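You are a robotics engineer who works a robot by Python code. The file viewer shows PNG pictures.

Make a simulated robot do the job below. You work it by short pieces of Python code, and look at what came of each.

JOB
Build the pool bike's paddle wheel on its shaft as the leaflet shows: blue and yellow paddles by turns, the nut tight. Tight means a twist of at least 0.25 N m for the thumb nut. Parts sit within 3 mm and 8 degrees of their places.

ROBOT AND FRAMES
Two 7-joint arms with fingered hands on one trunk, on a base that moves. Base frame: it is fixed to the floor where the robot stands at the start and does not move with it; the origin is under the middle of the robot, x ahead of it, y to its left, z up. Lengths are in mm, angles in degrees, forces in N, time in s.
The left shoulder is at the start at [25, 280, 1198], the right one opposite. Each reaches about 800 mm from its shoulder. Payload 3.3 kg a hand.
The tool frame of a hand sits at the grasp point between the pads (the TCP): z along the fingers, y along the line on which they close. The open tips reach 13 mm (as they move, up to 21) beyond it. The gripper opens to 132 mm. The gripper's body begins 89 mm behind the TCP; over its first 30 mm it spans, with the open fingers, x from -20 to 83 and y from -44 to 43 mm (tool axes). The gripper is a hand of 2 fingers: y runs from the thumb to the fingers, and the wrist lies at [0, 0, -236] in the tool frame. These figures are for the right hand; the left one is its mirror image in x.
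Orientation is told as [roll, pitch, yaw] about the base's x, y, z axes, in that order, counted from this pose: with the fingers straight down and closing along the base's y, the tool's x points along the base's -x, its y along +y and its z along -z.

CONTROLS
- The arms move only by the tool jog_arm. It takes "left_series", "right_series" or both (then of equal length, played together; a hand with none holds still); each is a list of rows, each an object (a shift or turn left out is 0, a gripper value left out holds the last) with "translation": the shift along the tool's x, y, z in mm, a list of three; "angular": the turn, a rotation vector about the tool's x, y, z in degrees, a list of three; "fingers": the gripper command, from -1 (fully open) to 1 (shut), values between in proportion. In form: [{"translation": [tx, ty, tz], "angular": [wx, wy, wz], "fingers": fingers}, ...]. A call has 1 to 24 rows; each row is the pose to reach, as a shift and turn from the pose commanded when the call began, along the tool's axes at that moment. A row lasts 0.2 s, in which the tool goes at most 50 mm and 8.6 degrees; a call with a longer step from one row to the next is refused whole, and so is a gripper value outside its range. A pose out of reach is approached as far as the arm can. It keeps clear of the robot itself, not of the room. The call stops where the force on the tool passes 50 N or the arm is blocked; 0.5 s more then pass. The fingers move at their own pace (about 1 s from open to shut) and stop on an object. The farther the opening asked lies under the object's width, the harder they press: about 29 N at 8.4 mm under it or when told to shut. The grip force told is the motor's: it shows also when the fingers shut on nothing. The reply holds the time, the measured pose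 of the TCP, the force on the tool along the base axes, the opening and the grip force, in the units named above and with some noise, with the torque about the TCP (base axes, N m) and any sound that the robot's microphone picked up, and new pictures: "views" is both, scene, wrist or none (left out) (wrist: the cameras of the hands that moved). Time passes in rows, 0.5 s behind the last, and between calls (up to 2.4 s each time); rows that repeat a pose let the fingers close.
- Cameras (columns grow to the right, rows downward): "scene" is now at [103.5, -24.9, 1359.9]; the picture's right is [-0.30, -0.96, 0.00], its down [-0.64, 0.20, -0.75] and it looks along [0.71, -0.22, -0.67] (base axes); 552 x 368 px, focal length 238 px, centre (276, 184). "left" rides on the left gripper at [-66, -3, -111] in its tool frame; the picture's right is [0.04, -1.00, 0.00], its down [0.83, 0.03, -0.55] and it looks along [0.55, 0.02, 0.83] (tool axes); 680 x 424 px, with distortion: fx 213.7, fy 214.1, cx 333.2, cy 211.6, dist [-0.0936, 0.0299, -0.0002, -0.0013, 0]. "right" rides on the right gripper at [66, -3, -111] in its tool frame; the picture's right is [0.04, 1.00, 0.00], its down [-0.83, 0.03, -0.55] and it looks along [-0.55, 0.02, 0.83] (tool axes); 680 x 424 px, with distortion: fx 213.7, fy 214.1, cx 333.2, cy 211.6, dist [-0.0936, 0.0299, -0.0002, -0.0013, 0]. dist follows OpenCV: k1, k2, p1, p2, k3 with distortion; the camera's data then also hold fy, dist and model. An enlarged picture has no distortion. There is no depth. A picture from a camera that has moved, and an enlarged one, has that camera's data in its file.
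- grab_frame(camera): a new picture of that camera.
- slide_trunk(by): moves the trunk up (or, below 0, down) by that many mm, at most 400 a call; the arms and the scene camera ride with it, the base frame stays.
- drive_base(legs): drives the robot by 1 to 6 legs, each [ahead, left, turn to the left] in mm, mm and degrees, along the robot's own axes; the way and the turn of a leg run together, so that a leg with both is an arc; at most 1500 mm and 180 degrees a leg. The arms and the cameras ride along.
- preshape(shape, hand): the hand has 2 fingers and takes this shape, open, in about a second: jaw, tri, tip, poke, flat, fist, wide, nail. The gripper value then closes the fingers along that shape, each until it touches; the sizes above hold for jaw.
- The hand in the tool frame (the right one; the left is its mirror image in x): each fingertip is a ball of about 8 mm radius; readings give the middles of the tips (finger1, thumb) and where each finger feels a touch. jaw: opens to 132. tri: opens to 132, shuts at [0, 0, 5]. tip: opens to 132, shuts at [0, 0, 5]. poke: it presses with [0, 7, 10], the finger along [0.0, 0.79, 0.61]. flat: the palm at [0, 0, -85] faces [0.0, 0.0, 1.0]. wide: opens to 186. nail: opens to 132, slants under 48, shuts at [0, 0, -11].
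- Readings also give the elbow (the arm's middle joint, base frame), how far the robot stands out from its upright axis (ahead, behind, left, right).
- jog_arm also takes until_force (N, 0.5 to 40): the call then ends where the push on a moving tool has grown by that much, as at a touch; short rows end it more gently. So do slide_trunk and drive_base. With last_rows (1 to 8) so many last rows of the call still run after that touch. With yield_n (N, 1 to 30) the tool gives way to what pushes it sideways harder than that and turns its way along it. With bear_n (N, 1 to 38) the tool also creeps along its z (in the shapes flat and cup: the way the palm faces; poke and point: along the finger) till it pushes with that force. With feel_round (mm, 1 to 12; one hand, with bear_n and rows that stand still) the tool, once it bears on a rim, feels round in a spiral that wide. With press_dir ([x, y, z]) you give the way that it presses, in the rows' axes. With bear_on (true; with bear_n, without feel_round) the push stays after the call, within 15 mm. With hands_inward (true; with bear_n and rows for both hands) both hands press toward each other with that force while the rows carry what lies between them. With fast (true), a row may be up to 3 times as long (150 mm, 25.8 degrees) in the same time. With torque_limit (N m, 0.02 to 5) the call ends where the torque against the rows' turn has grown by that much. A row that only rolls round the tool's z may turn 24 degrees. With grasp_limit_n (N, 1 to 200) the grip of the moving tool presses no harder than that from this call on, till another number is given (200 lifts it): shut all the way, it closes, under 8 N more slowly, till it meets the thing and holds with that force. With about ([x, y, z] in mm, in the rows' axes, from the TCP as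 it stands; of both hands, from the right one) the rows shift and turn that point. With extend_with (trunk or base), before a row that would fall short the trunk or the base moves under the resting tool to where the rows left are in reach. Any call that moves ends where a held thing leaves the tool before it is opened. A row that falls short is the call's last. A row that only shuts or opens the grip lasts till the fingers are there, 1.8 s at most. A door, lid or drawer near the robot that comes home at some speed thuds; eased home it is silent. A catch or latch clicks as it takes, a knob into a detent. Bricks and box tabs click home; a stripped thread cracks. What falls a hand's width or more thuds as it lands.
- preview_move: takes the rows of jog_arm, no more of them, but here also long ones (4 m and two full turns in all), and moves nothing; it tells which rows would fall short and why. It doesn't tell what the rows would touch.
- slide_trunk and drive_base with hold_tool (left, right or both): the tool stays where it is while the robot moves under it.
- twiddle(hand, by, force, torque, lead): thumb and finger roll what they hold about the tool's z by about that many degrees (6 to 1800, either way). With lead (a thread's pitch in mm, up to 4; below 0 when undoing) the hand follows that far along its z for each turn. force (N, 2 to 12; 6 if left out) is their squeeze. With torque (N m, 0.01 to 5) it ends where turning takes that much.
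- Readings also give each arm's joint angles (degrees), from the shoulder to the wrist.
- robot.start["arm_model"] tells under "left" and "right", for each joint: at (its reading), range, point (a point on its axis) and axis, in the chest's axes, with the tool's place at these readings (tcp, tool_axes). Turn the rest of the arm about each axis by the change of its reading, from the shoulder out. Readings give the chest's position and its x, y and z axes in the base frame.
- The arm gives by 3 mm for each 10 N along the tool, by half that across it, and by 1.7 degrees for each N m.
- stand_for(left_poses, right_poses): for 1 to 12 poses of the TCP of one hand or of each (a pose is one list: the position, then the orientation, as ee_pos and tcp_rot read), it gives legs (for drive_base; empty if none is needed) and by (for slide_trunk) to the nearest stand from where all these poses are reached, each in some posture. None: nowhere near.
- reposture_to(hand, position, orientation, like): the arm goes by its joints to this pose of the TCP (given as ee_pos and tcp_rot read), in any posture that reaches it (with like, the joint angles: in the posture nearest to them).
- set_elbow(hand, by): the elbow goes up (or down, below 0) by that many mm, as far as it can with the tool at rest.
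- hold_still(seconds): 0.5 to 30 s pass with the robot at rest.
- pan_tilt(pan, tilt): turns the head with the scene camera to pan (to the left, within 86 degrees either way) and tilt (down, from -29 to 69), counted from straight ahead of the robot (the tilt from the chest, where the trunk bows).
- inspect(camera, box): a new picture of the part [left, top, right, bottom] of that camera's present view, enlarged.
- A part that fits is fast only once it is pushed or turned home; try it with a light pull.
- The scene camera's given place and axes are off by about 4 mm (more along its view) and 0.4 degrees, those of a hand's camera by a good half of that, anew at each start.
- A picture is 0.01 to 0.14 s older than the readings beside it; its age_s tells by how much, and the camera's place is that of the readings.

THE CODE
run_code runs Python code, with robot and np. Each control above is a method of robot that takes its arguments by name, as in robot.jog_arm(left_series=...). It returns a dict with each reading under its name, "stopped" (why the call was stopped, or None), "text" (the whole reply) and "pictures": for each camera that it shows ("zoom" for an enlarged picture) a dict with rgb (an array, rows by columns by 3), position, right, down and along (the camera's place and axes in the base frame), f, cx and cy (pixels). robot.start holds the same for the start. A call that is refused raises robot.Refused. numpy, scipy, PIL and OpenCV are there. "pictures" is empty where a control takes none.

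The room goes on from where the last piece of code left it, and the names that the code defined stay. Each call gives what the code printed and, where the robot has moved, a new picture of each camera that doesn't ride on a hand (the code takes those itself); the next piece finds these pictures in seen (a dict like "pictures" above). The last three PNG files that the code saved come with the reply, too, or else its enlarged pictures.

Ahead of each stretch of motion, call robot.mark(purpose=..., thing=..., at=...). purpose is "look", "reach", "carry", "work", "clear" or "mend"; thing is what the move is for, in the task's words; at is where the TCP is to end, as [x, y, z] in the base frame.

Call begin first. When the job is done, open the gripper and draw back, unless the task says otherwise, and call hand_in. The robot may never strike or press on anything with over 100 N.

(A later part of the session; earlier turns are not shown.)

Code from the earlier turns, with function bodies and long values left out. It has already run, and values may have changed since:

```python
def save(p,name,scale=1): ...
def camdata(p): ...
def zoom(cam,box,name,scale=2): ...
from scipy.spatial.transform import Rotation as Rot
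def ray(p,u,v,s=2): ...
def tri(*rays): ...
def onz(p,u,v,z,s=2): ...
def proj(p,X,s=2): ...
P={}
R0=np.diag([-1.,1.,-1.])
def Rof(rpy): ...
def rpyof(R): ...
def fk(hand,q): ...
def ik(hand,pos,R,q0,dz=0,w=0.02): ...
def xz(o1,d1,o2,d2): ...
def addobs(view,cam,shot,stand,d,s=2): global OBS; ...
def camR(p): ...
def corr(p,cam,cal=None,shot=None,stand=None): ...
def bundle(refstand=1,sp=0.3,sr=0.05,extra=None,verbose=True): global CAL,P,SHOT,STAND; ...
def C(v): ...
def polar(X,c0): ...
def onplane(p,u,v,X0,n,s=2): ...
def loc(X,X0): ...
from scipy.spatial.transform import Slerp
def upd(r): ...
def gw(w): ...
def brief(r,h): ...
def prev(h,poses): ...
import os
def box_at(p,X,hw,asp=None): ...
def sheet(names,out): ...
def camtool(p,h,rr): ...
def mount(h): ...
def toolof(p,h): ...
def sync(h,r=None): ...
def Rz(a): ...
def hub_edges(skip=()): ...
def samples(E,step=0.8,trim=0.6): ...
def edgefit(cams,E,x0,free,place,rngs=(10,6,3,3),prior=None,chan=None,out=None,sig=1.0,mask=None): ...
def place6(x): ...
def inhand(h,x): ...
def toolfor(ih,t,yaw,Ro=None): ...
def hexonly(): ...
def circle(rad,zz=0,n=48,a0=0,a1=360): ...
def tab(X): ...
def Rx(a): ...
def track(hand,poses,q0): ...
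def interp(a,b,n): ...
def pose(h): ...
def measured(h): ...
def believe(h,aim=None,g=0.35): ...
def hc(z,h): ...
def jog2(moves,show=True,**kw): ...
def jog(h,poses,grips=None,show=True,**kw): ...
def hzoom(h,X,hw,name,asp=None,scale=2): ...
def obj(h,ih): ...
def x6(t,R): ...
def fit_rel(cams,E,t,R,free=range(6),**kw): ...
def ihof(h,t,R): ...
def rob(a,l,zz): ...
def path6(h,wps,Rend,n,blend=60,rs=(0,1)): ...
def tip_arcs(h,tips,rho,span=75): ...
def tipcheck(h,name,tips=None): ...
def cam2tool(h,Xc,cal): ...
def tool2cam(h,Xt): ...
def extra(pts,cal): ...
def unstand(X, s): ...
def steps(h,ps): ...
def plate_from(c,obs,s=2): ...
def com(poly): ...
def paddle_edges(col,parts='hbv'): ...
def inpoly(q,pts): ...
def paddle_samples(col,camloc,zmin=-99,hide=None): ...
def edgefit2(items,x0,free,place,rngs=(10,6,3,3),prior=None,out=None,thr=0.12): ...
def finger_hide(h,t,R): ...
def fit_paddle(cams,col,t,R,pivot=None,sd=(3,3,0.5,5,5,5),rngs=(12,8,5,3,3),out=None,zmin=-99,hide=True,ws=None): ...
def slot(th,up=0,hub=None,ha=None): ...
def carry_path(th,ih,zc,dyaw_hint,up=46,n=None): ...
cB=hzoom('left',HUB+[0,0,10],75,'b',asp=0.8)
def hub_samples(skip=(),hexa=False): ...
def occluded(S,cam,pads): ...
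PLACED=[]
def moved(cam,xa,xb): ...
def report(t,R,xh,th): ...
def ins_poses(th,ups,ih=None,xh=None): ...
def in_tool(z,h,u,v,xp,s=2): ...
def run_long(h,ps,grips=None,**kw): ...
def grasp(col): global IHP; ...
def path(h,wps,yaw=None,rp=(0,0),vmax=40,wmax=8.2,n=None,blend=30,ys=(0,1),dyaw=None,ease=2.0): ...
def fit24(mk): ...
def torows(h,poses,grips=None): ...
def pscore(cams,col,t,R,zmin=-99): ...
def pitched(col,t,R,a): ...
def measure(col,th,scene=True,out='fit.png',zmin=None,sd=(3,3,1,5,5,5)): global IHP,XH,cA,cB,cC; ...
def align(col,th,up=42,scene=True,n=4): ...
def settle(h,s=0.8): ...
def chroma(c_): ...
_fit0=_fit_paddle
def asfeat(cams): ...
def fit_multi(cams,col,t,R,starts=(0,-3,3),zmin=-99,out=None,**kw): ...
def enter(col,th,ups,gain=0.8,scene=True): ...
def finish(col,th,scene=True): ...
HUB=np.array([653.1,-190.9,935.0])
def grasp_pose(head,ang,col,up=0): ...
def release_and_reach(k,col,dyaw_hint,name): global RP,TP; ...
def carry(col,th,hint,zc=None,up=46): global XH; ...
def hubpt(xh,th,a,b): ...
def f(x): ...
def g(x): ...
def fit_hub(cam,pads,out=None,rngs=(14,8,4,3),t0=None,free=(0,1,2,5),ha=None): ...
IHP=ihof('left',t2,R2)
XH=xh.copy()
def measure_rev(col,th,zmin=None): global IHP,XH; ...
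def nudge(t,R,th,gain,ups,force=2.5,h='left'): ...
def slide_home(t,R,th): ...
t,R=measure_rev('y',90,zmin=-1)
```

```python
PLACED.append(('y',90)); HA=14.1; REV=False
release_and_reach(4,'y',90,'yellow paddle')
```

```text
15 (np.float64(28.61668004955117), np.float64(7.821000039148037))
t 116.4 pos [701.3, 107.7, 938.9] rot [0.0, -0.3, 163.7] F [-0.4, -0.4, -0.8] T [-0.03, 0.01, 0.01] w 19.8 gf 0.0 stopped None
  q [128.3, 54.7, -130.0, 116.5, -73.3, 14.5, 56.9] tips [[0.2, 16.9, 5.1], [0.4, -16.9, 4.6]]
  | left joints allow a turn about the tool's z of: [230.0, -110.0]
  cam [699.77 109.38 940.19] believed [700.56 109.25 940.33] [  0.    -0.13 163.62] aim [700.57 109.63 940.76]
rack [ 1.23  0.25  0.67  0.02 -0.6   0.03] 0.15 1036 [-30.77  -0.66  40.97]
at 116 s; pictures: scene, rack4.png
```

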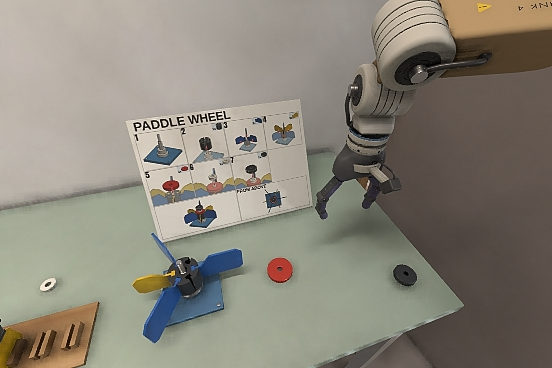

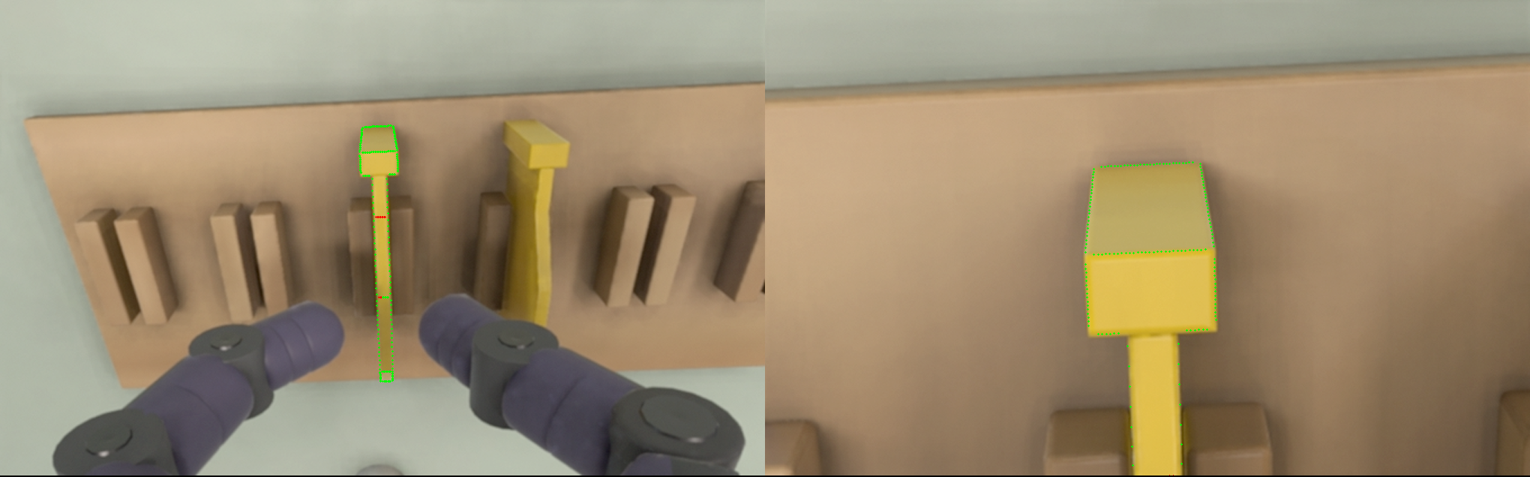

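```python
def grasp(col):
    global IHP
    pg,Rg=grasp_pose(TP,rpyof(RP@R0)[2],col); pg=pg-Rg@[0,0.6,0]
    ps=path('left',[pg],yaw=rpyof(Rg)[2],vmax=16)
    r=jog('left',ps+[ps[-1]],[gw(16)]*len(ps)+[1],grasp_limit_n=15)
    c=hzoom('left',TP+RP@[20,0,0],130,'a',asp=0.75); c1=hzoom('left',TP+[0,0,-10],55,'b',asp=0.62); os.remove('a.png'); os.remove('b.png')
    t,R,x,e,n=_fit0([c,c1],col,TP,Rz(rpyof(RP@R0)[2]),sd=(3,3,0.7,5,0.3,2),rngs=(16,10,5,3,3)); IHP=ihof('left',t,R); print('gripped',x,e,n,IHP[1],Rot.from_matrix(IHP[0]).as_euler('xyz',degrees=True))
    return r
r=grasp('y')
assert r['left_grasp_force']>8 and 'left_touch' in r
t,R=carry('y',-30,-30)
```

```text
t 118.8 pos [702.7, 109.7, 906.7] rot [0.1, -0.4, 163.6] F [0.0, 0.1, -0.2] T [0.01, 0.01, -0.01] w 1.2 gf 15.1 stopped None
  q [122.6, 55.0, -130.9, 115.4, -69.6, 9.7, 56.1] tips [[-0.2, 7.2, 5.4], [0.1, -8.2, 4.0]]
  | left_touch: [[0.4, 2.8, 5.2], [-0.7, -1.9, 3.3]]
  | left joints allow a turn about the tool's z of: [230.0, -110.0]
  cam [700.93 109.87 907.96] believed [701.93 110.   906.75] [  0.02  -0.14 163.63] aim [701.99 110.12 906.43]
gripped [ 0.05  0.25  0.81  0.73 -0.54 -0.1 ] 0.18 1064 [-31.88   0.11   6.88] [-179.25    0.68    0.16]
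16 (np.float64(35.591414776720704), np.float64(2.821947770602973))
t 123.1 pos [685.8, -225.8, 988.3] rot [1.0, -0.5, 134.4] F [-0.1, -0.4, -0.4] T [-0.02, -0.03, 0.02] w 1.1 gf 14.8 stopped None
  q [121.3, -6.9, -118.9, 73.6, -66.3, 38.1, 51.8] tips [[-0.2, 7.2, 5.4], [0.3, -6.4, 4.1]]
  | left_touch: [[-0.8, 1.4, 3.8], [0.3, -2.0, 3.9]]
  | left joints allow a turn about the tool's z of: [130.0, -130.0]
  cam [ 685.81 -225.63  988.24] believed [ 687.28 -226.28  987.77] [  0.82  -0.64 134.31] aim [ 688.07 -226.58  987.5 ]
hub hand [ 654.61 -191.71  935.08    0.      0.     14.19] 0.33 296
hub scene [ 652.08 -190.44  935.7     0.      0.     13.8 ] 0.32 347
slip [ 0.25  0.02 -0.29  1.23 -0.06  0.22] 0.16 1380
  head foot in slot frame [-2.1  -0.19  5.84]  top [-2.16 -1.   45.84]  angles [ 1.15 -0.1   0.16]
at 123 s; pictures: scene, fit123.png
```

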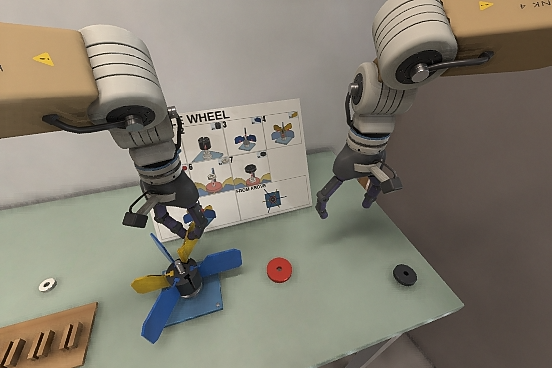

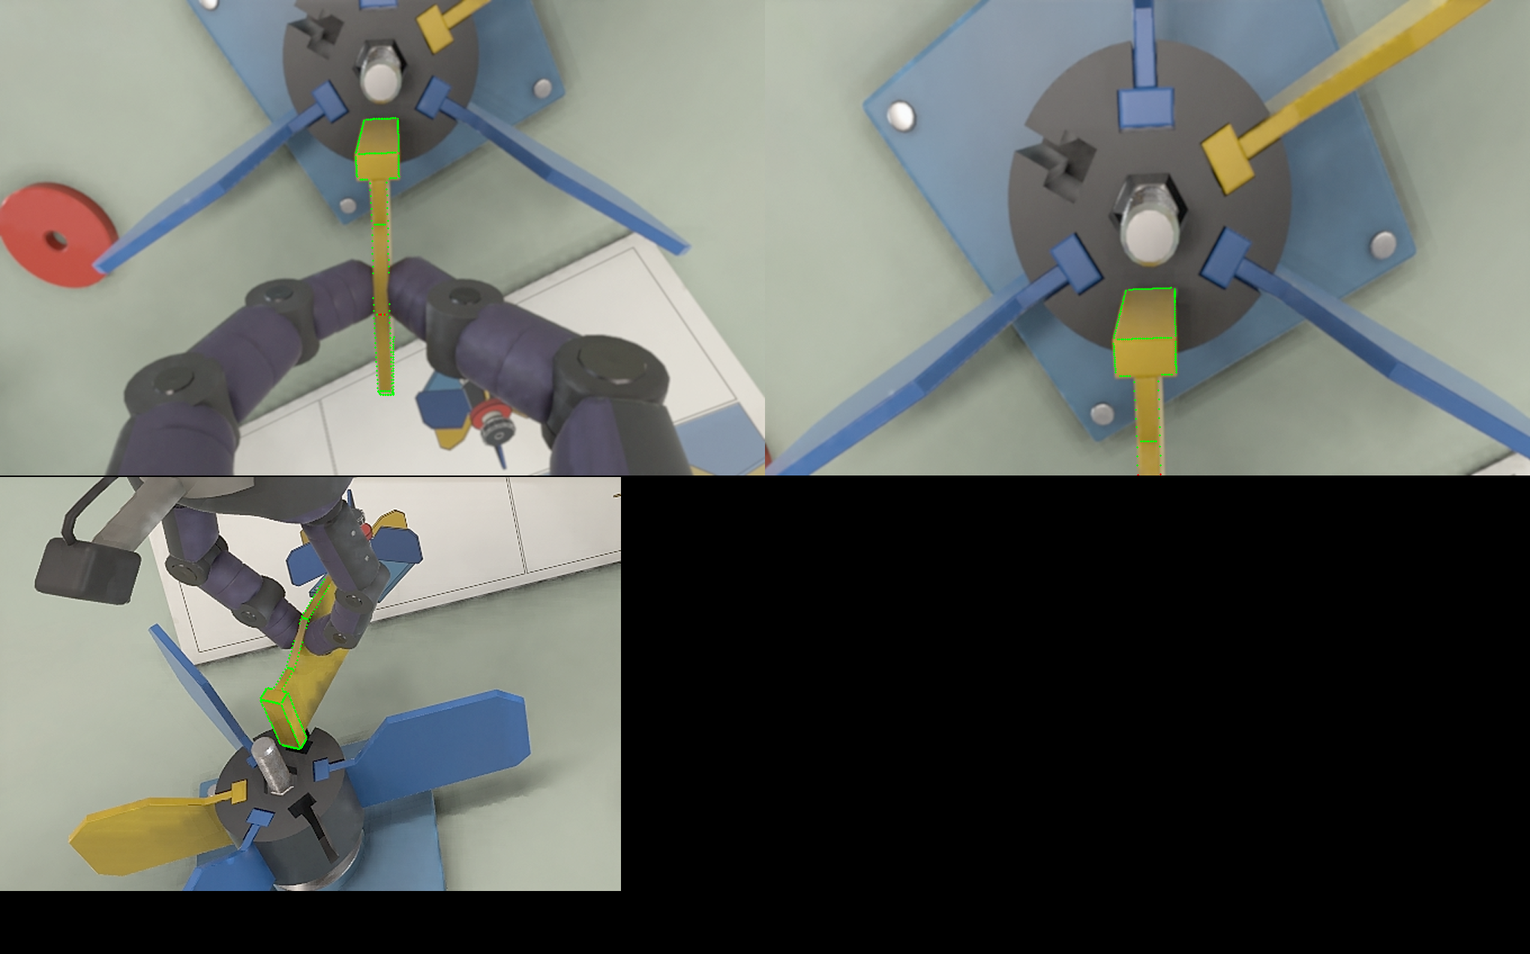

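```python
nudge(t,R,-30,0.8,[4.5,3,1.8,1.0]); t,R=measure('y',-30)
```

```text
t 124.2 pos [687.4, -228.0, 982.8] rot [0.9, -0.5, 134.3] F [0.5, -0.3, 0.1] T [-0.01, 0.01, -0.05] w 1.1 gf 15.5 stopped None
  q [120.5, -7.2, -119.3, 73.0, -66.0, 37.8, 51.7] tips [[-0.2, 7.2, 5.4], [0.3, -6.4, 4.1]]
  | left_touch: [[0.4, 2.5, 3.9], [-0.1, -2.3, 4.1]]
  | left joints allow a turn about the tool's z of: [120.0, -130.0]
  cam [ 686.5  -225.48  984.27] believed [ 688.   -227.15  983.14] [  0.84  -0.63 134.34] aim [ 688.56 -227.38  982.93]
hub hand [ 654.1  -191.24  935.32    0.      0.     14.37] 0.39 351
hub scene [ 651.99 -190.62  935.7     0.      0.     13.77] 0.39 345
slip [-0.01  0.02 -0.04  0.1  -0.16  0.06] 0.15 1423
  head foot in slot frame [-0.17 -0.27  0.84]  top [-0.36 -1.14 40.83]  angles [ 1.24 -0.27  0.07]
at 124 s; pictures: scene, fit124.png
```

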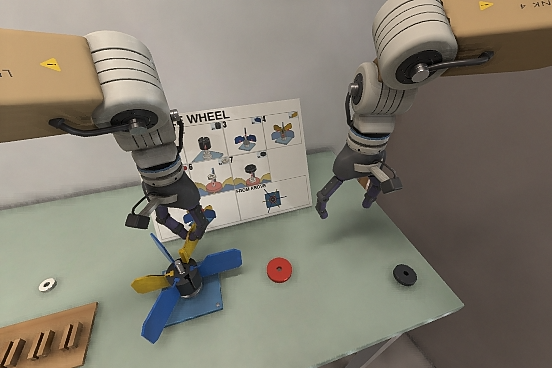

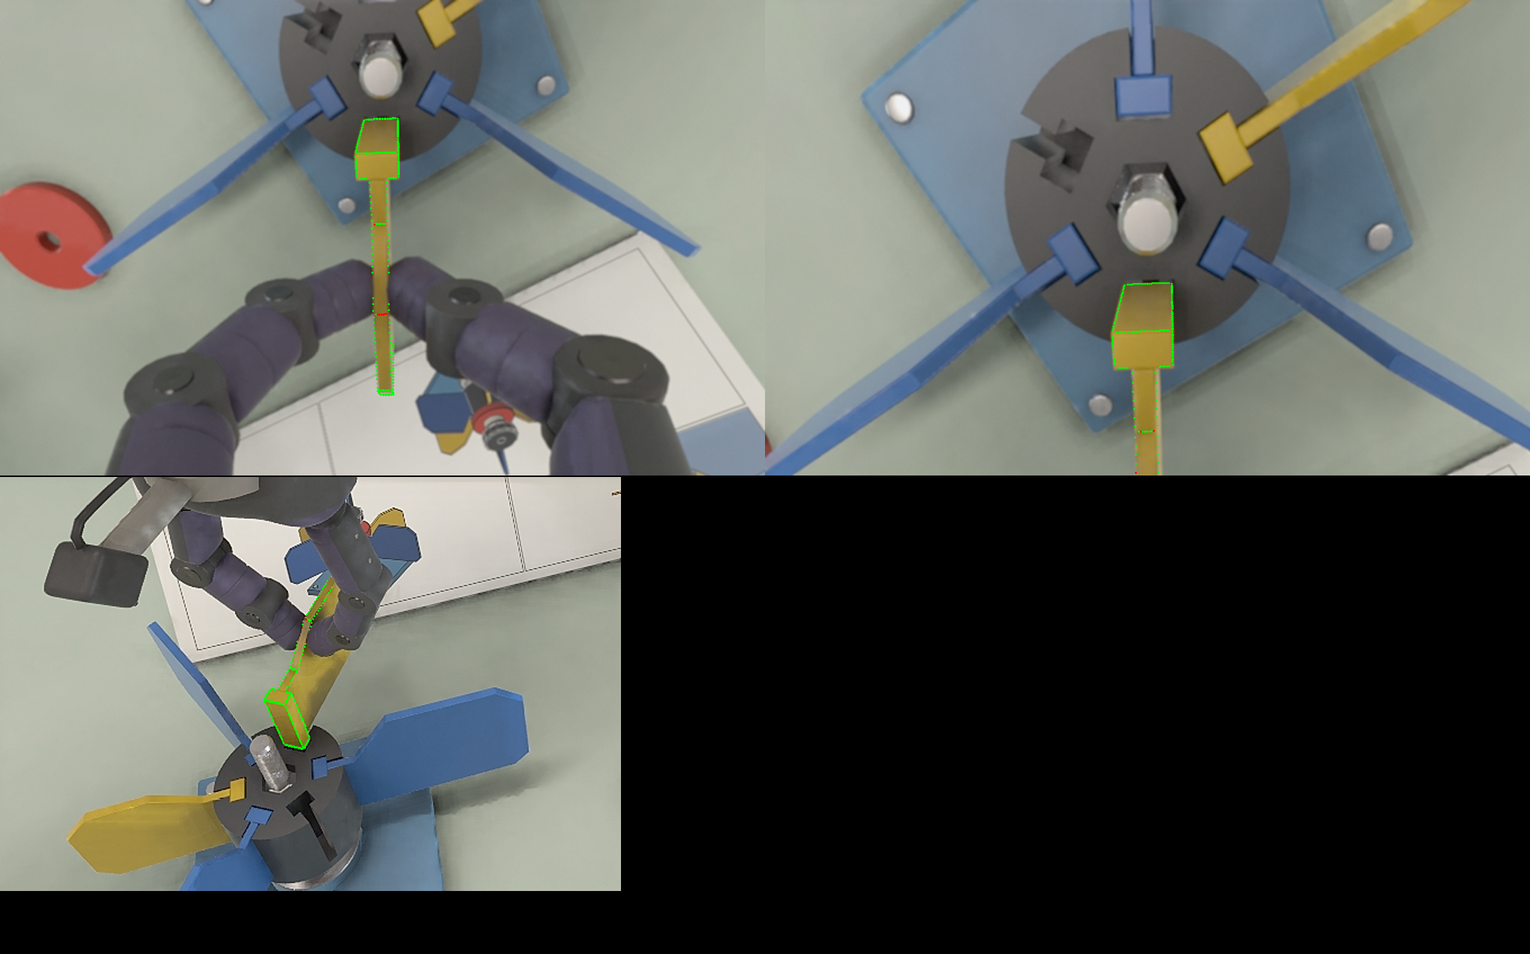

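```python
def insert(t,R,th):
    p,Rt=pose('left'); ts,a=slot(th,0,XH[:3],XH[5]); foot=t+R@[0,0,-40]; d0=(ts-foot)*[.8,.8,0]; d1=(ts-t)*[.8,.8,0]; u0=foot[2]-ts[2]
    ups=[u for u in [0.5,-0.5,-1.7,-3,-4.5,-6.5,-10,-15,-20,-25,-30,-34,-37,-39,-40.3,-41.2] if u<u0-0.2]
    return jog('left',[(p+d0+(d1-d0)*np.clip(-u/40,0,1)+[0,0,u-u0],Rt) for u in ups],until_force=2.8)
insert(t,R,-30); t,R=measure('y',-30,zmin=-1)
```

```text
t 127.9 pos [688.7, -227.4, 941.5] rot [1.0, -0.5, 134.4] F [0.6, -0.6, 2.5] T [0.02, 0.03, -0.02] w 1.2 gf 14.8 stopped None
  q [115.0, -7.1, -120.2, 73.5, -63.8, 32.4, 52.8] tips [[-0.2, 7.2, 5.4], [0.3, -6.4, 4.1]]
  | left_touch: [[0.1, 2.4, 3.5], [0.9, -2.0, 3.6]]
  | left joints allow a turn about the tool's z of: [120.0, -130.0]
  cam [ 686.57 -226.94  942.53] believed [ 688.42 -226.88  941.42] [  0.85  -0.61 134.34] aim [ 688.84 -226.72  941.09]
hub hand [ 653.64 -191.14  935.66    0.      0.     14.29] 0.39 409
hub scene [ 652.64 -190.96  935.19    0.      0.     13.63] 0.39 392
slip [ 0.01 -0.04  0.42 -0.54  1.98 -0.07] 0.1 1083
  head foot in slot frame [ -1.06   0.07 -39.68]  top [ 0.12 -0.4   0.3 ]  angles [0.68 1.69 0.12]
at 128 s; pictures: scene, fit127.png
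```

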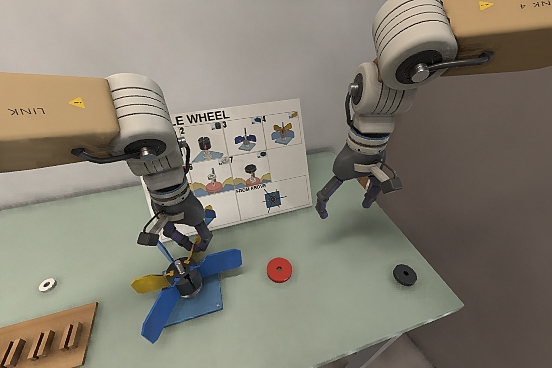

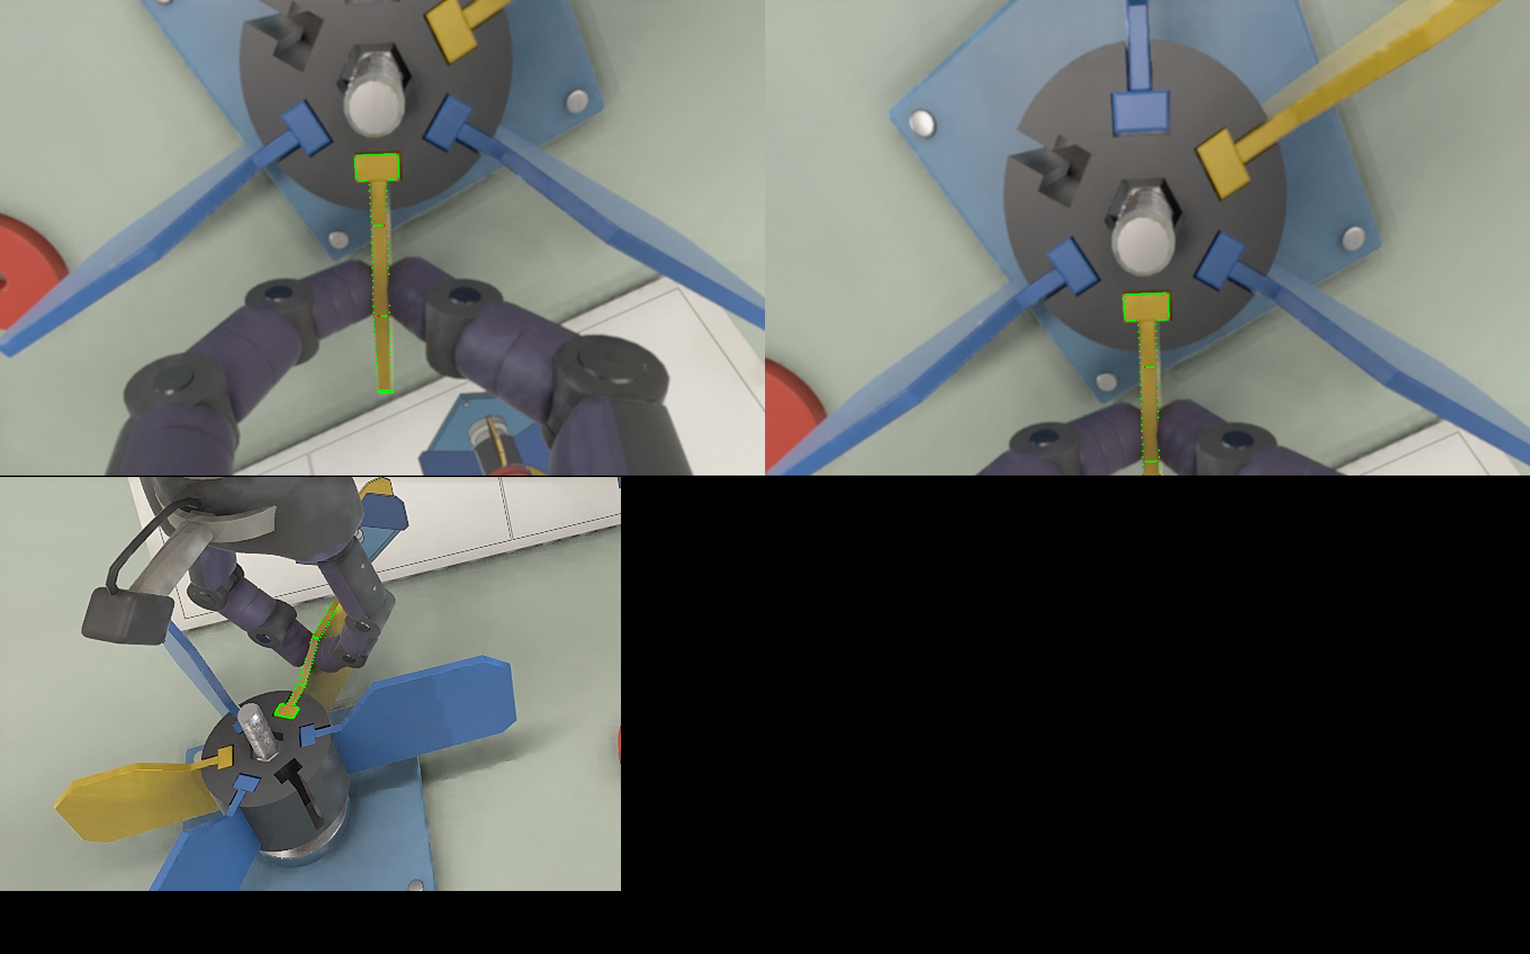

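```python
PLACED.append(('y',-30)); HA=13.9
release_and_reach(3,'y',30,'yellow paddle')
```

```text
15 (np.float64(35.66156256328124), np.float64(2.553573544609207))
t 133.0 pos [717.6, 153.7, 940.2] rot [0.0, 0.1, 163.2] F [0.8, 0.2, -0.2] T [-0.01, -0.01, -0.01] w 18.9 gf 0.0 stopped None
  q [132.4, 59.9, -135.0, 111.2, -75.4, 14.8, 45.2] tips [[0.1, 16.7, 5.1], [0.3, -16.8, 4.3]]
  | left joints allow a turn about the tool's z of: [220.0, -120.0]
  cam [714.93 154.02 941.41] believed [714.52 153.78 940.77] [ -0.02   0.   163.44] aim [713.59 153.74 940.76]
rack [ 0.17 -0.34  0.85 -0.09 -0.31  0.42] 0.14 1058 [-32.72   0.72  41.16]
at 133 s; pictures: scene, rack3.png
```

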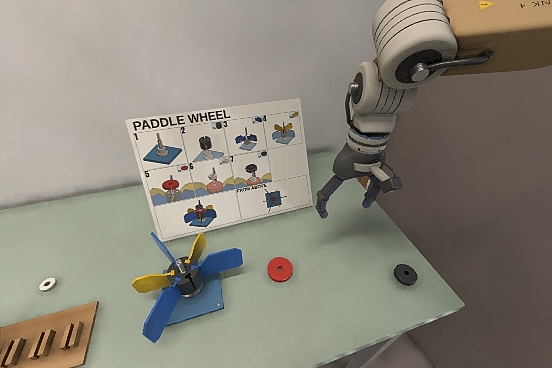

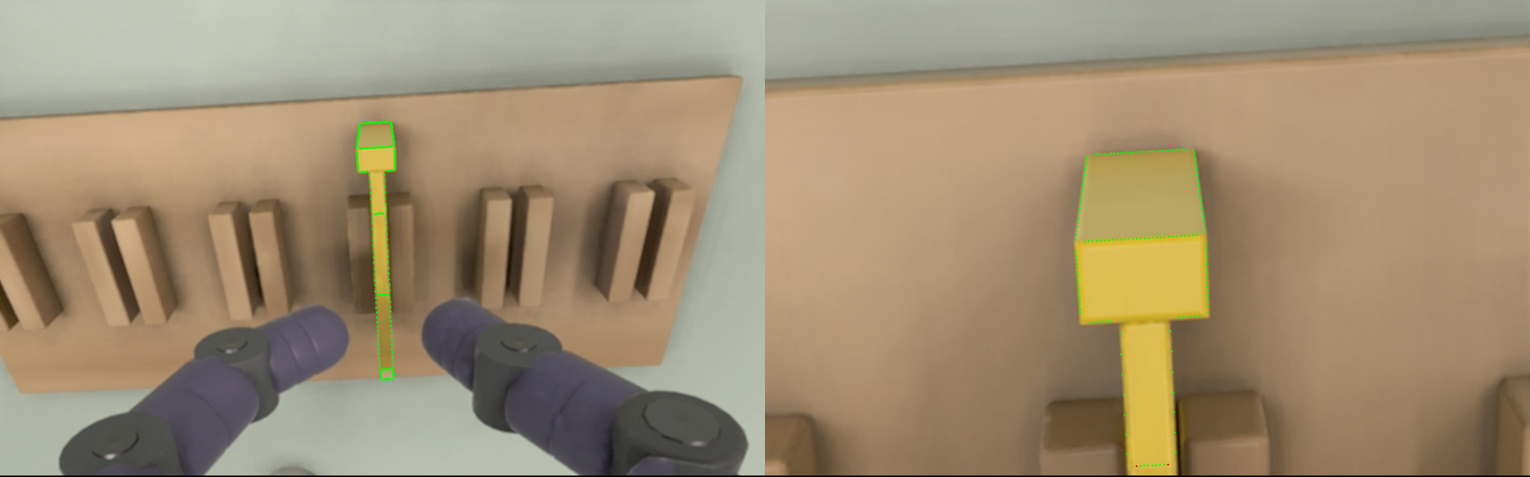

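```python
cWash=hzoom('left',P['wash'],40,'lwash6'); os.remove('lwash6.png')
r=grasp('y')
assert r['left_grasp_force']>8 and 'left_touch' in r
t,R=carry('y',-150,-150)
```

```text
t 135.2 pos [715.8, 153.3, 906.0] rot [0.0, 0.0, 163.7] F [-0.4, 0.4, 0.5] T [-0.01, 0.02, 0.0] w 0.5 gf 15.4 stopped None
  q [125.4, 60.9, -133.4, 110.6, -72.4, 10.1, 45.4] tips [[-0.5, 7.9, 5.2], [0.0, -8.0, 3.8]]
  | left_touch: [[-0.2, 1.3, 4.7], [0.2, -1.7, 4.0]]
  | left joints allow a turn about the tool's z of: [220.0, -130.0]
  cam [713.66 154.39 906.71] believed [714.18 154.05 906.52] [ -0.01  -0.02 163.88] aim [713.88 154.17 906.61]
gripped [-0.04  0.13 -0.23  1.09 -0.47 -0.16] 0.18 1049 [-32.34   0.38   7.41] [-178.92    0.48    0.06]
24 (np.float64(32.66404443962995), np.float64(8.155406283037584))
t 141.1 pos [606.6, -205.1, 988.5] rot [0.9, -0.7, 14.2] F [0.5, 0.5, -0.4] T [-0.02, 0.01, 0.02] w 1.0 gf 14.8 stopped None
  q [130.4, -3.7, -116.6, 101.1, -55.1, 32.9, -43.8] tips [[0.4, 7.0, 5.0], [0.3, -7.0, 4.3]]
  | left_touch: [[0.1, 1.9, 4.6], [0.5, -2.3, 4.1]]
  | left joints allow a turn about the tool's z of: [140.0, -220.0]
  cam [ 605.95 -204.13  987.66] believed [ 605.   -203.91  988.11] [ 1.03 -0.58 14.05] aim [ 604.31 -203.54  988.13]
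hub hand [ 651.74 -189.71  935.11    0.      0.     14.87] 0.36 255
hub scene [ 675.57 -189.14  904.51    0.      0.      8.91] 0.38 82
slip [ 0.46  0.07 -1.05  2.    0.27  0.13] 0.27 1395
  head foot in slot frame [-1.37  3.19  5.06]  top [-1.14  1.75 45.03]  angles [ 2.05  0.36 -0.73]
at 141 s; pictures: scene, fit141.png
```

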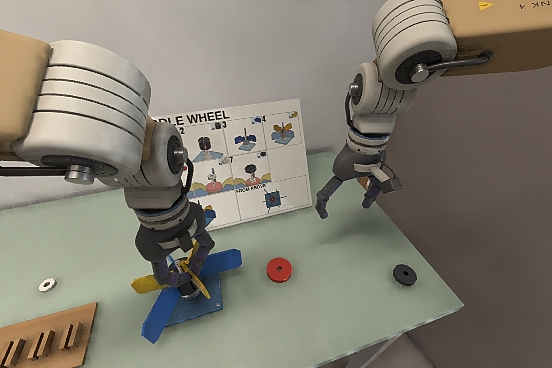

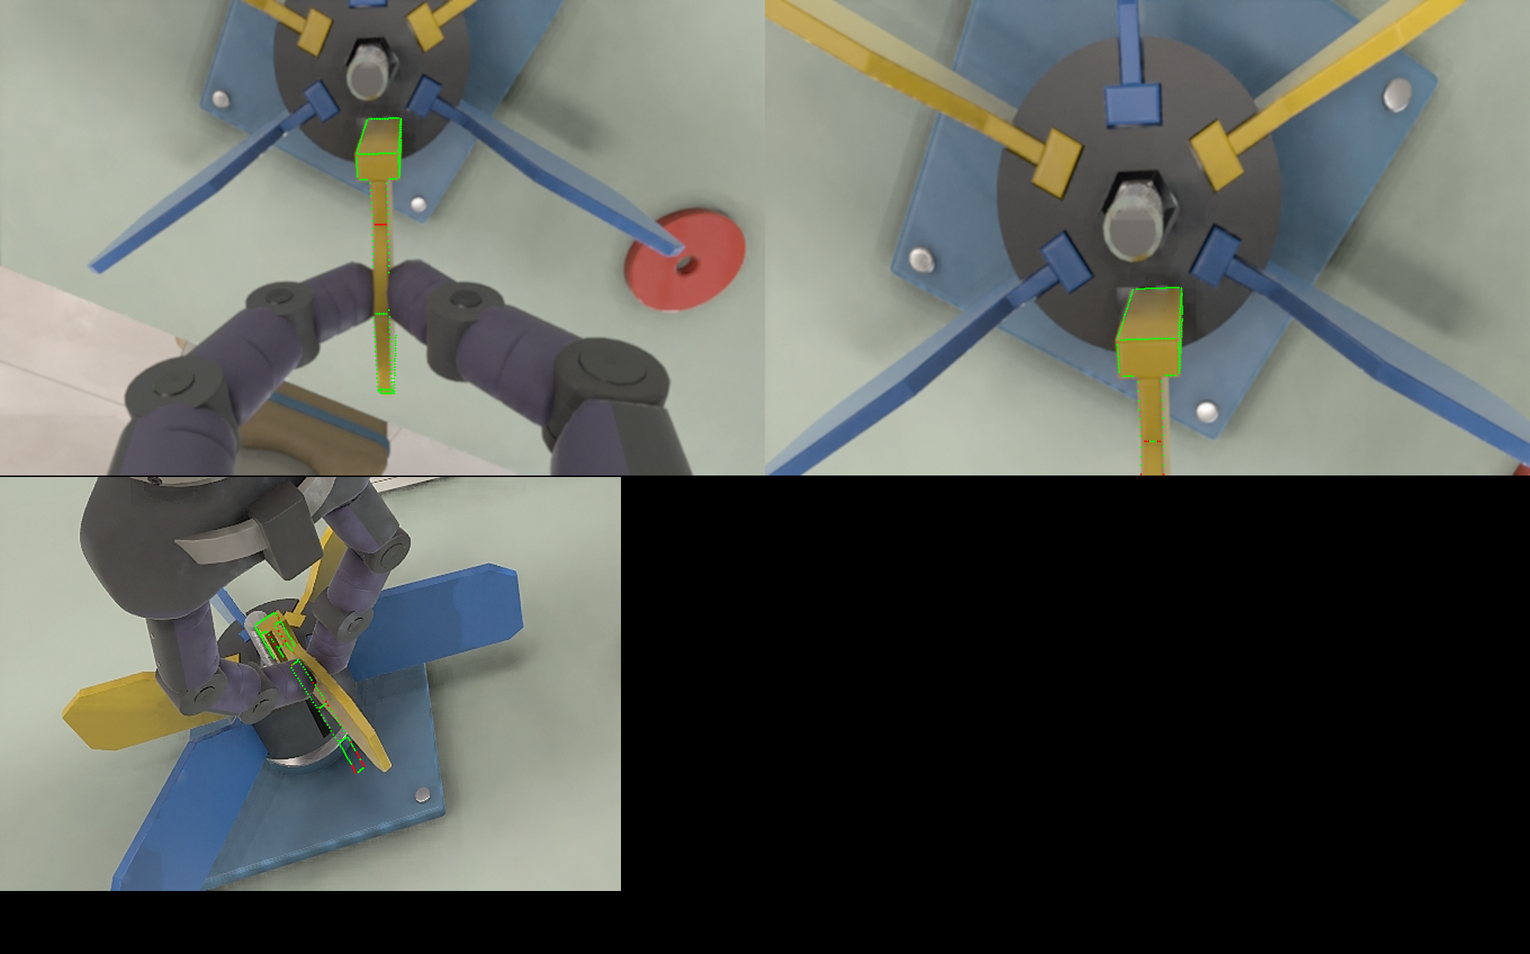

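```python
def fit_hub(cam,pads,out=None,rngs=(14,8,4,3),t0=None,free=(0,1,2,5),ha=None):
    S,D=hub_samples(); t0=HUB if t0 is None else t0; ha=HA if ha is None else ha
    allp=pads+[(col,slot(th)[0],Rz(slot(th)[1])) for col,th in PLACED]
    W=S@Rz(ha).T+t0; ok=~occluded(W,cam['position'],allp); S,D=S[ok],D[ok]
    E=[]
    for col,th in PLACED:
        q=[Rz(th-30)@[18.2+a,b,-0.2] for a,b in [(3,2.5),(3,5),(-3,5),(-3,-5),(3,-5),(3,-2.5)]]; E+=list(zip(q[:-1],q[1:]))
    S2,D2=samples(E,0.7,0.5); ok=~occluded(S2@Rz(ha).T+t0,cam['position'],pads); S=np.r_[S,S2[ok]]; D=np.r_[D,D2[ok]]
    W=S@Rz(ha).T+t0; v=cam['position']-W; v/=np.linalg.norm(v,axis=1)[:,None]; Q=W[:,None,:]+v[:,None,:]*np.arange(2,150,2.)[None,:,None]
    ok=~finger_hide('left',np.zeros(3),np.eye(3))(Q).any(1)
    return edgefit2([(cam,S[ok],D[ok],1.5 if cam['rgb'].shape[1]>600 else 1.0,1.)],[*t0,0,0,ha],list(free),place6,rngs,out=out,thr=0.08)
print(fit_hub(cB,[('y',t,R)],t0=XH[:3],out='fith.png'))
t,R=measure('y',-150,False,sd=(3,3,0.6,5,5,5)); print(IHP[1])
```

```text
(array([ 651.75, -189.73,  935.32,    0.  ,    0.  ,   13.98]), 0.54, 528)
hub hand [ 651.75 -189.74  935.33    0.      0.     13.91] 0.55 527
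slip [-0.27 -0.03  0.88 -0.19  0.09 -0.21] 0.13 1152
  head foot in slot frame [-1.74  3.34  5.78]  top [-1.42  2.05 45.76]  angles [1.85 0.46 0.03]
[-32.13   0.27   7.36]
at 141 s; pictures: fith.png, fit141.png
```

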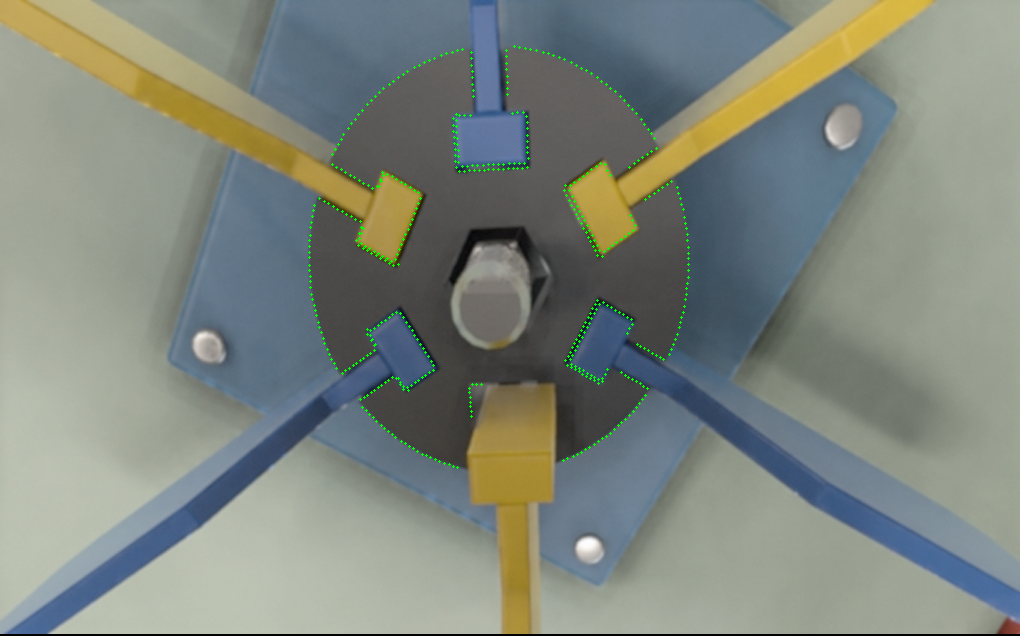

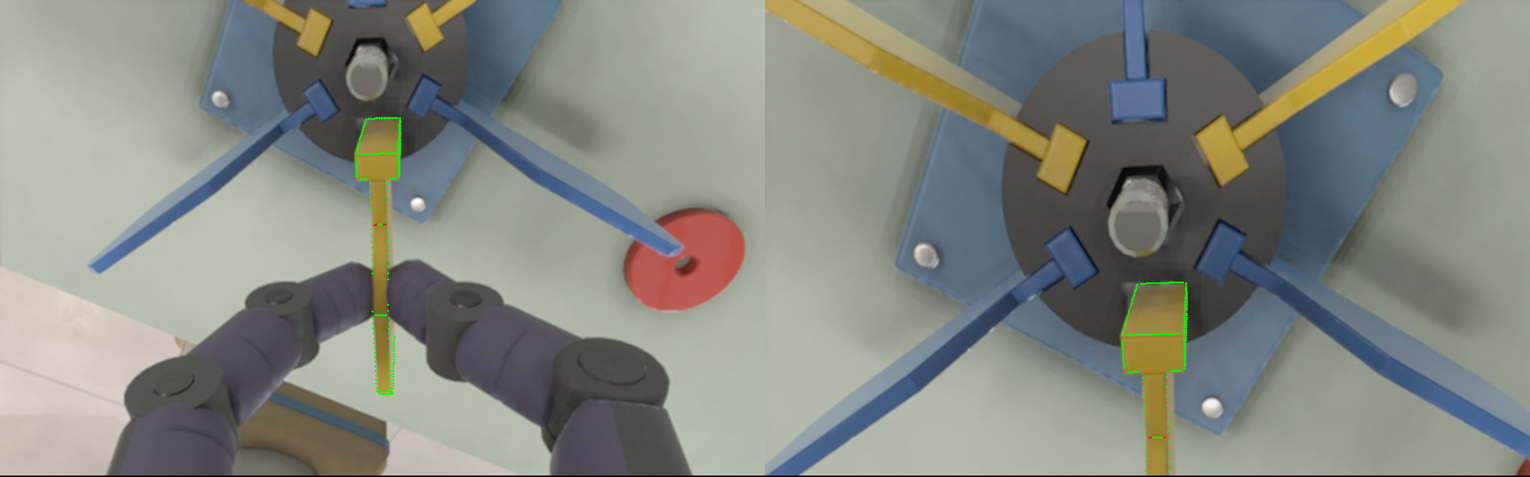

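```python
ts,a=slot(-150,42,XH[:3],XH[5]); foot=t+R@[0,0,-40]; ts=ts+(foot-ts)*[.33,.33,0]; Rg_=Slerp([0,1],Rot.from_matrix([R,Rz(a)]))
Rend=Rg_(0.7).as_matrix(); tend=ts-[0,0,40]-Rend@[0,0,-40]
ps=[toolfor(IHP,t+(tend-t)*[f,f,g_],None,Rg_(0.7*f).as_matrix()) for f,g_ in [(0.5,0.1),(0.85,0.35),(1,0.7),(1,1)]]
jog('left',ps); t,R=measure('y',-150,False,sd=(3,3,0.4,5,5,5))
```

```text
t 142.3 pos [604.4, -202.2, 982.6] rot [2.6, -0.2, 13.8] F [-0.2, -0.1, -0.2] T [0.0, 0.0, 0.0] w 1.0 gf 15.0 stopped None
  q [129.8, -4.8, -117.3, 99.8, -55.4, 34.2, -44.7] tips [[0.4, 7.0, 5.0], [0.3, -7.0, 4.3]]
  | left_touch: [[-0.4, 1.4, 4.1], [-1.0, -2.0, 4.3]]
  | left joints allow a turn about the tool's z of: [140.0, -220.0]
  cam [ 605.04 -202.66  984.59] believed [ 604.15 -202.79  984.2 ] [ 2.42 -0.25 13.97] aim [ 603.84 -202.98  984.52]
hub hand [ 652.13 -191.12  935.99    0.      0.     14.18] 0.53 518
slip [-0.11 -0.01  0.31 -0.06  0.2  -0.16] 0.15 1148
  head foot in slot frame [-1.13 -0.56  1.44]  top [-0.9  -0.83 41.44]  angles [ 0.39  0.33 -0.47]
at 142 s; pictures: scene, fit142.png
```

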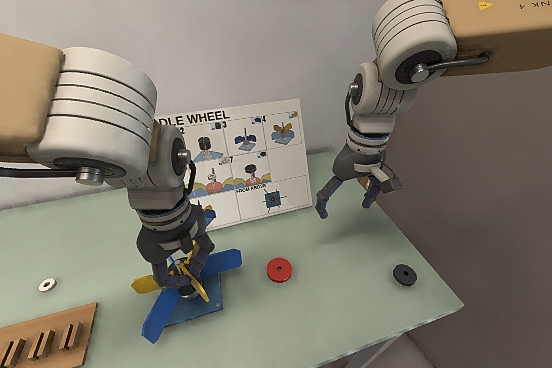

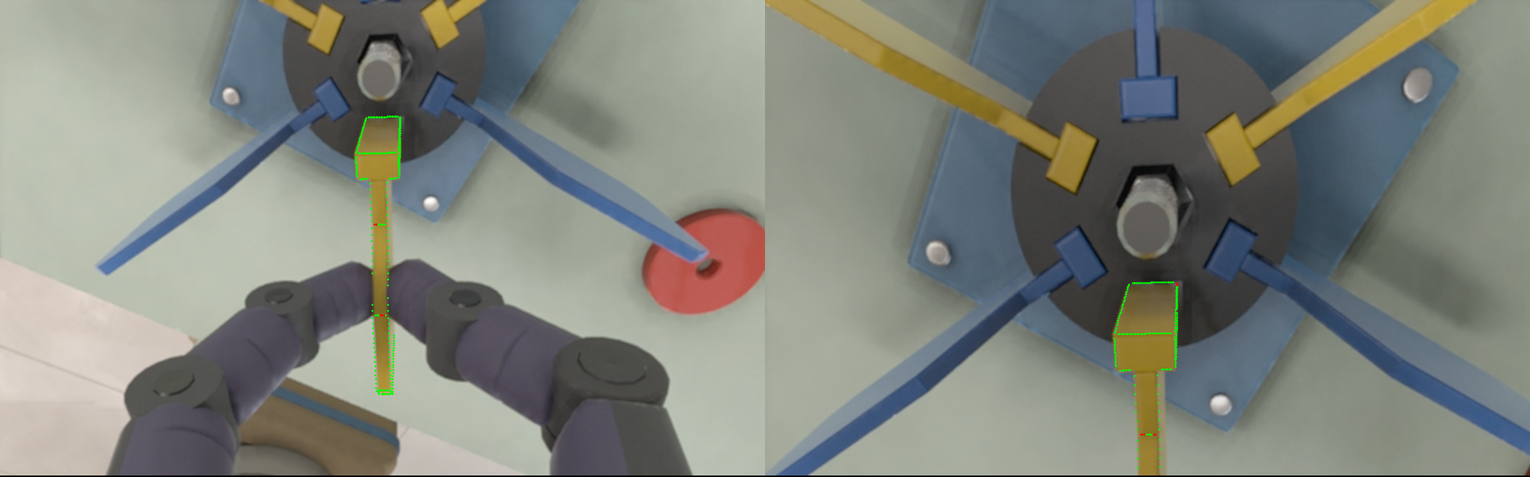

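```python
nudge(t,R,-150,0.8,[1.2,0.6,-0.3,-1.3,-2.5,-3.8,-5]); t,R=measure('y',-150,False,sd=(3,3,0.4,5,5,5))
```

```text
t 144.1 pos [603.2, -204.2, 977.7] rot [2.6, -0.2, 13.8] F [1.3, -0.2, 0.2] T [0.01, 0.01, 0.0] w 1.0 gf 14.4 stopped None
  q [128.9, -5.2, -117.5, 99.8, -55.2, 33.3, -44.4] tips [[0.4, 7.0, 5.0], [0.3, -7.0, 4.3]]
  | left_touch: [[0.7, 2.2, 4.1], [-0.5, -2.4, 4.1]]
  | left joints allow a turn about the tool's z of: [140.0, -220.0]
  cam [ 602.05 -203.46  978.03] believed [ 603.12 -203.58  977.8 ] [ 2.48 -0.25 13.95] aim [ 603.38 -203.44  977.76]
hub hand [ 652.58 -191.05  935.93    0.      0.     14.29] 0.58 637
slip [-0.29  0.07  0.42 -0.46  1.41 -0.13] 0.13 1050
  head foot in slot frame [-0.8  -0.33 -3.68]  top [ 0.42 -0.26 36.3 ]  angles [-0.12  1.74 -0.74]
at 144 s; pictures: scene, fit144.png
```

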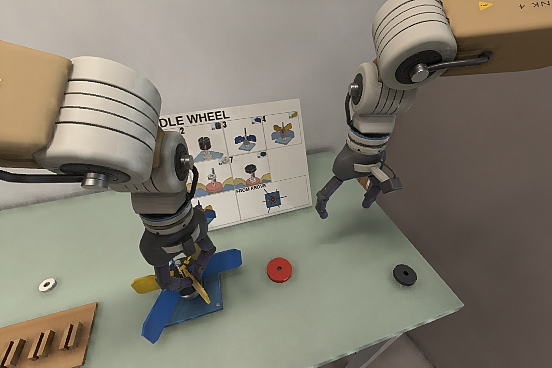

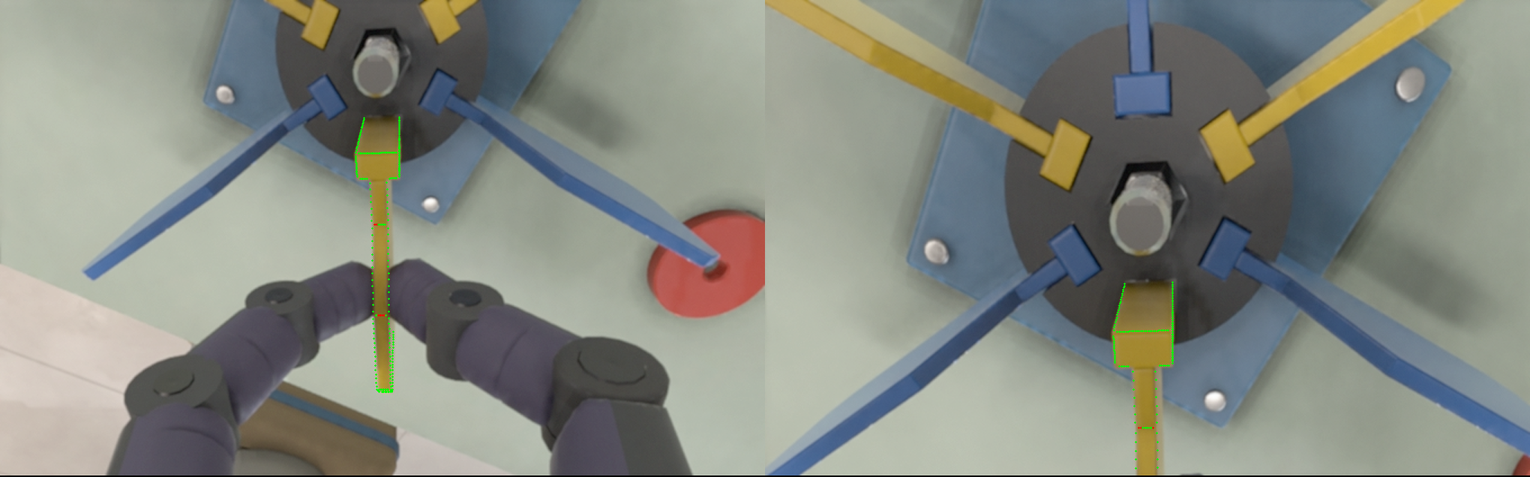

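```python
slide_home(t-[0,0,0.5],R,-150); t,R=measure('y',-150,False,zmin=-1,sd=(3,3,0.4,5,5,5))
```

```text
t 147.1 pos [604.2, -203.3, 942.1] rot [2.6, -0.2, 13.7] F [-0.9, 0.1, 1.7] T [-0.01, 0.0, 0.04] w 1.1 gf 15.3 stopped stopped in row 11 (left hand): the force on the tool changed by as much as was asked; the commanded pose now lies on the row's line, as far along as the tool got
  q [124.1, -6.2, -119.7, 99.9, -53.9, 28.1, -43.9] tips [[0.4, 7.0, 5.0], [0.3, -7.0, 4.3]]
  | left_touch: [[0.6, 1.8, 4.3], [-0.7, -2.3, 4.3]]
  | left joints allow a turn about the tool's z of: [120.0, -220.0]
  | stopped in row 11 (left hand): the force on the tool changed by as much as was asked; the commanded pose now lies on the row's line, as far along as the tool got
  cam [ 604.75 -202.62  942.22] believed [ 604.48 -202.96  942.16] [ 2.6  -0.25 13.81] aim [ 603.4  -203.67  940.59]
hub hand [ 653.28 -190.63  935.79    0.      0.     13.84] 0.61 665
slip [0.11 0.19 0.24 0.75 0.5  0.58] 0.09 927
  head foot in slot frame [ -1.71   0.19 -38.63]  top [-0.14 -0.18  1.33]  angles [0.54 2.25 0.14]
at 147 s; pictures: scene, fit147.png
```

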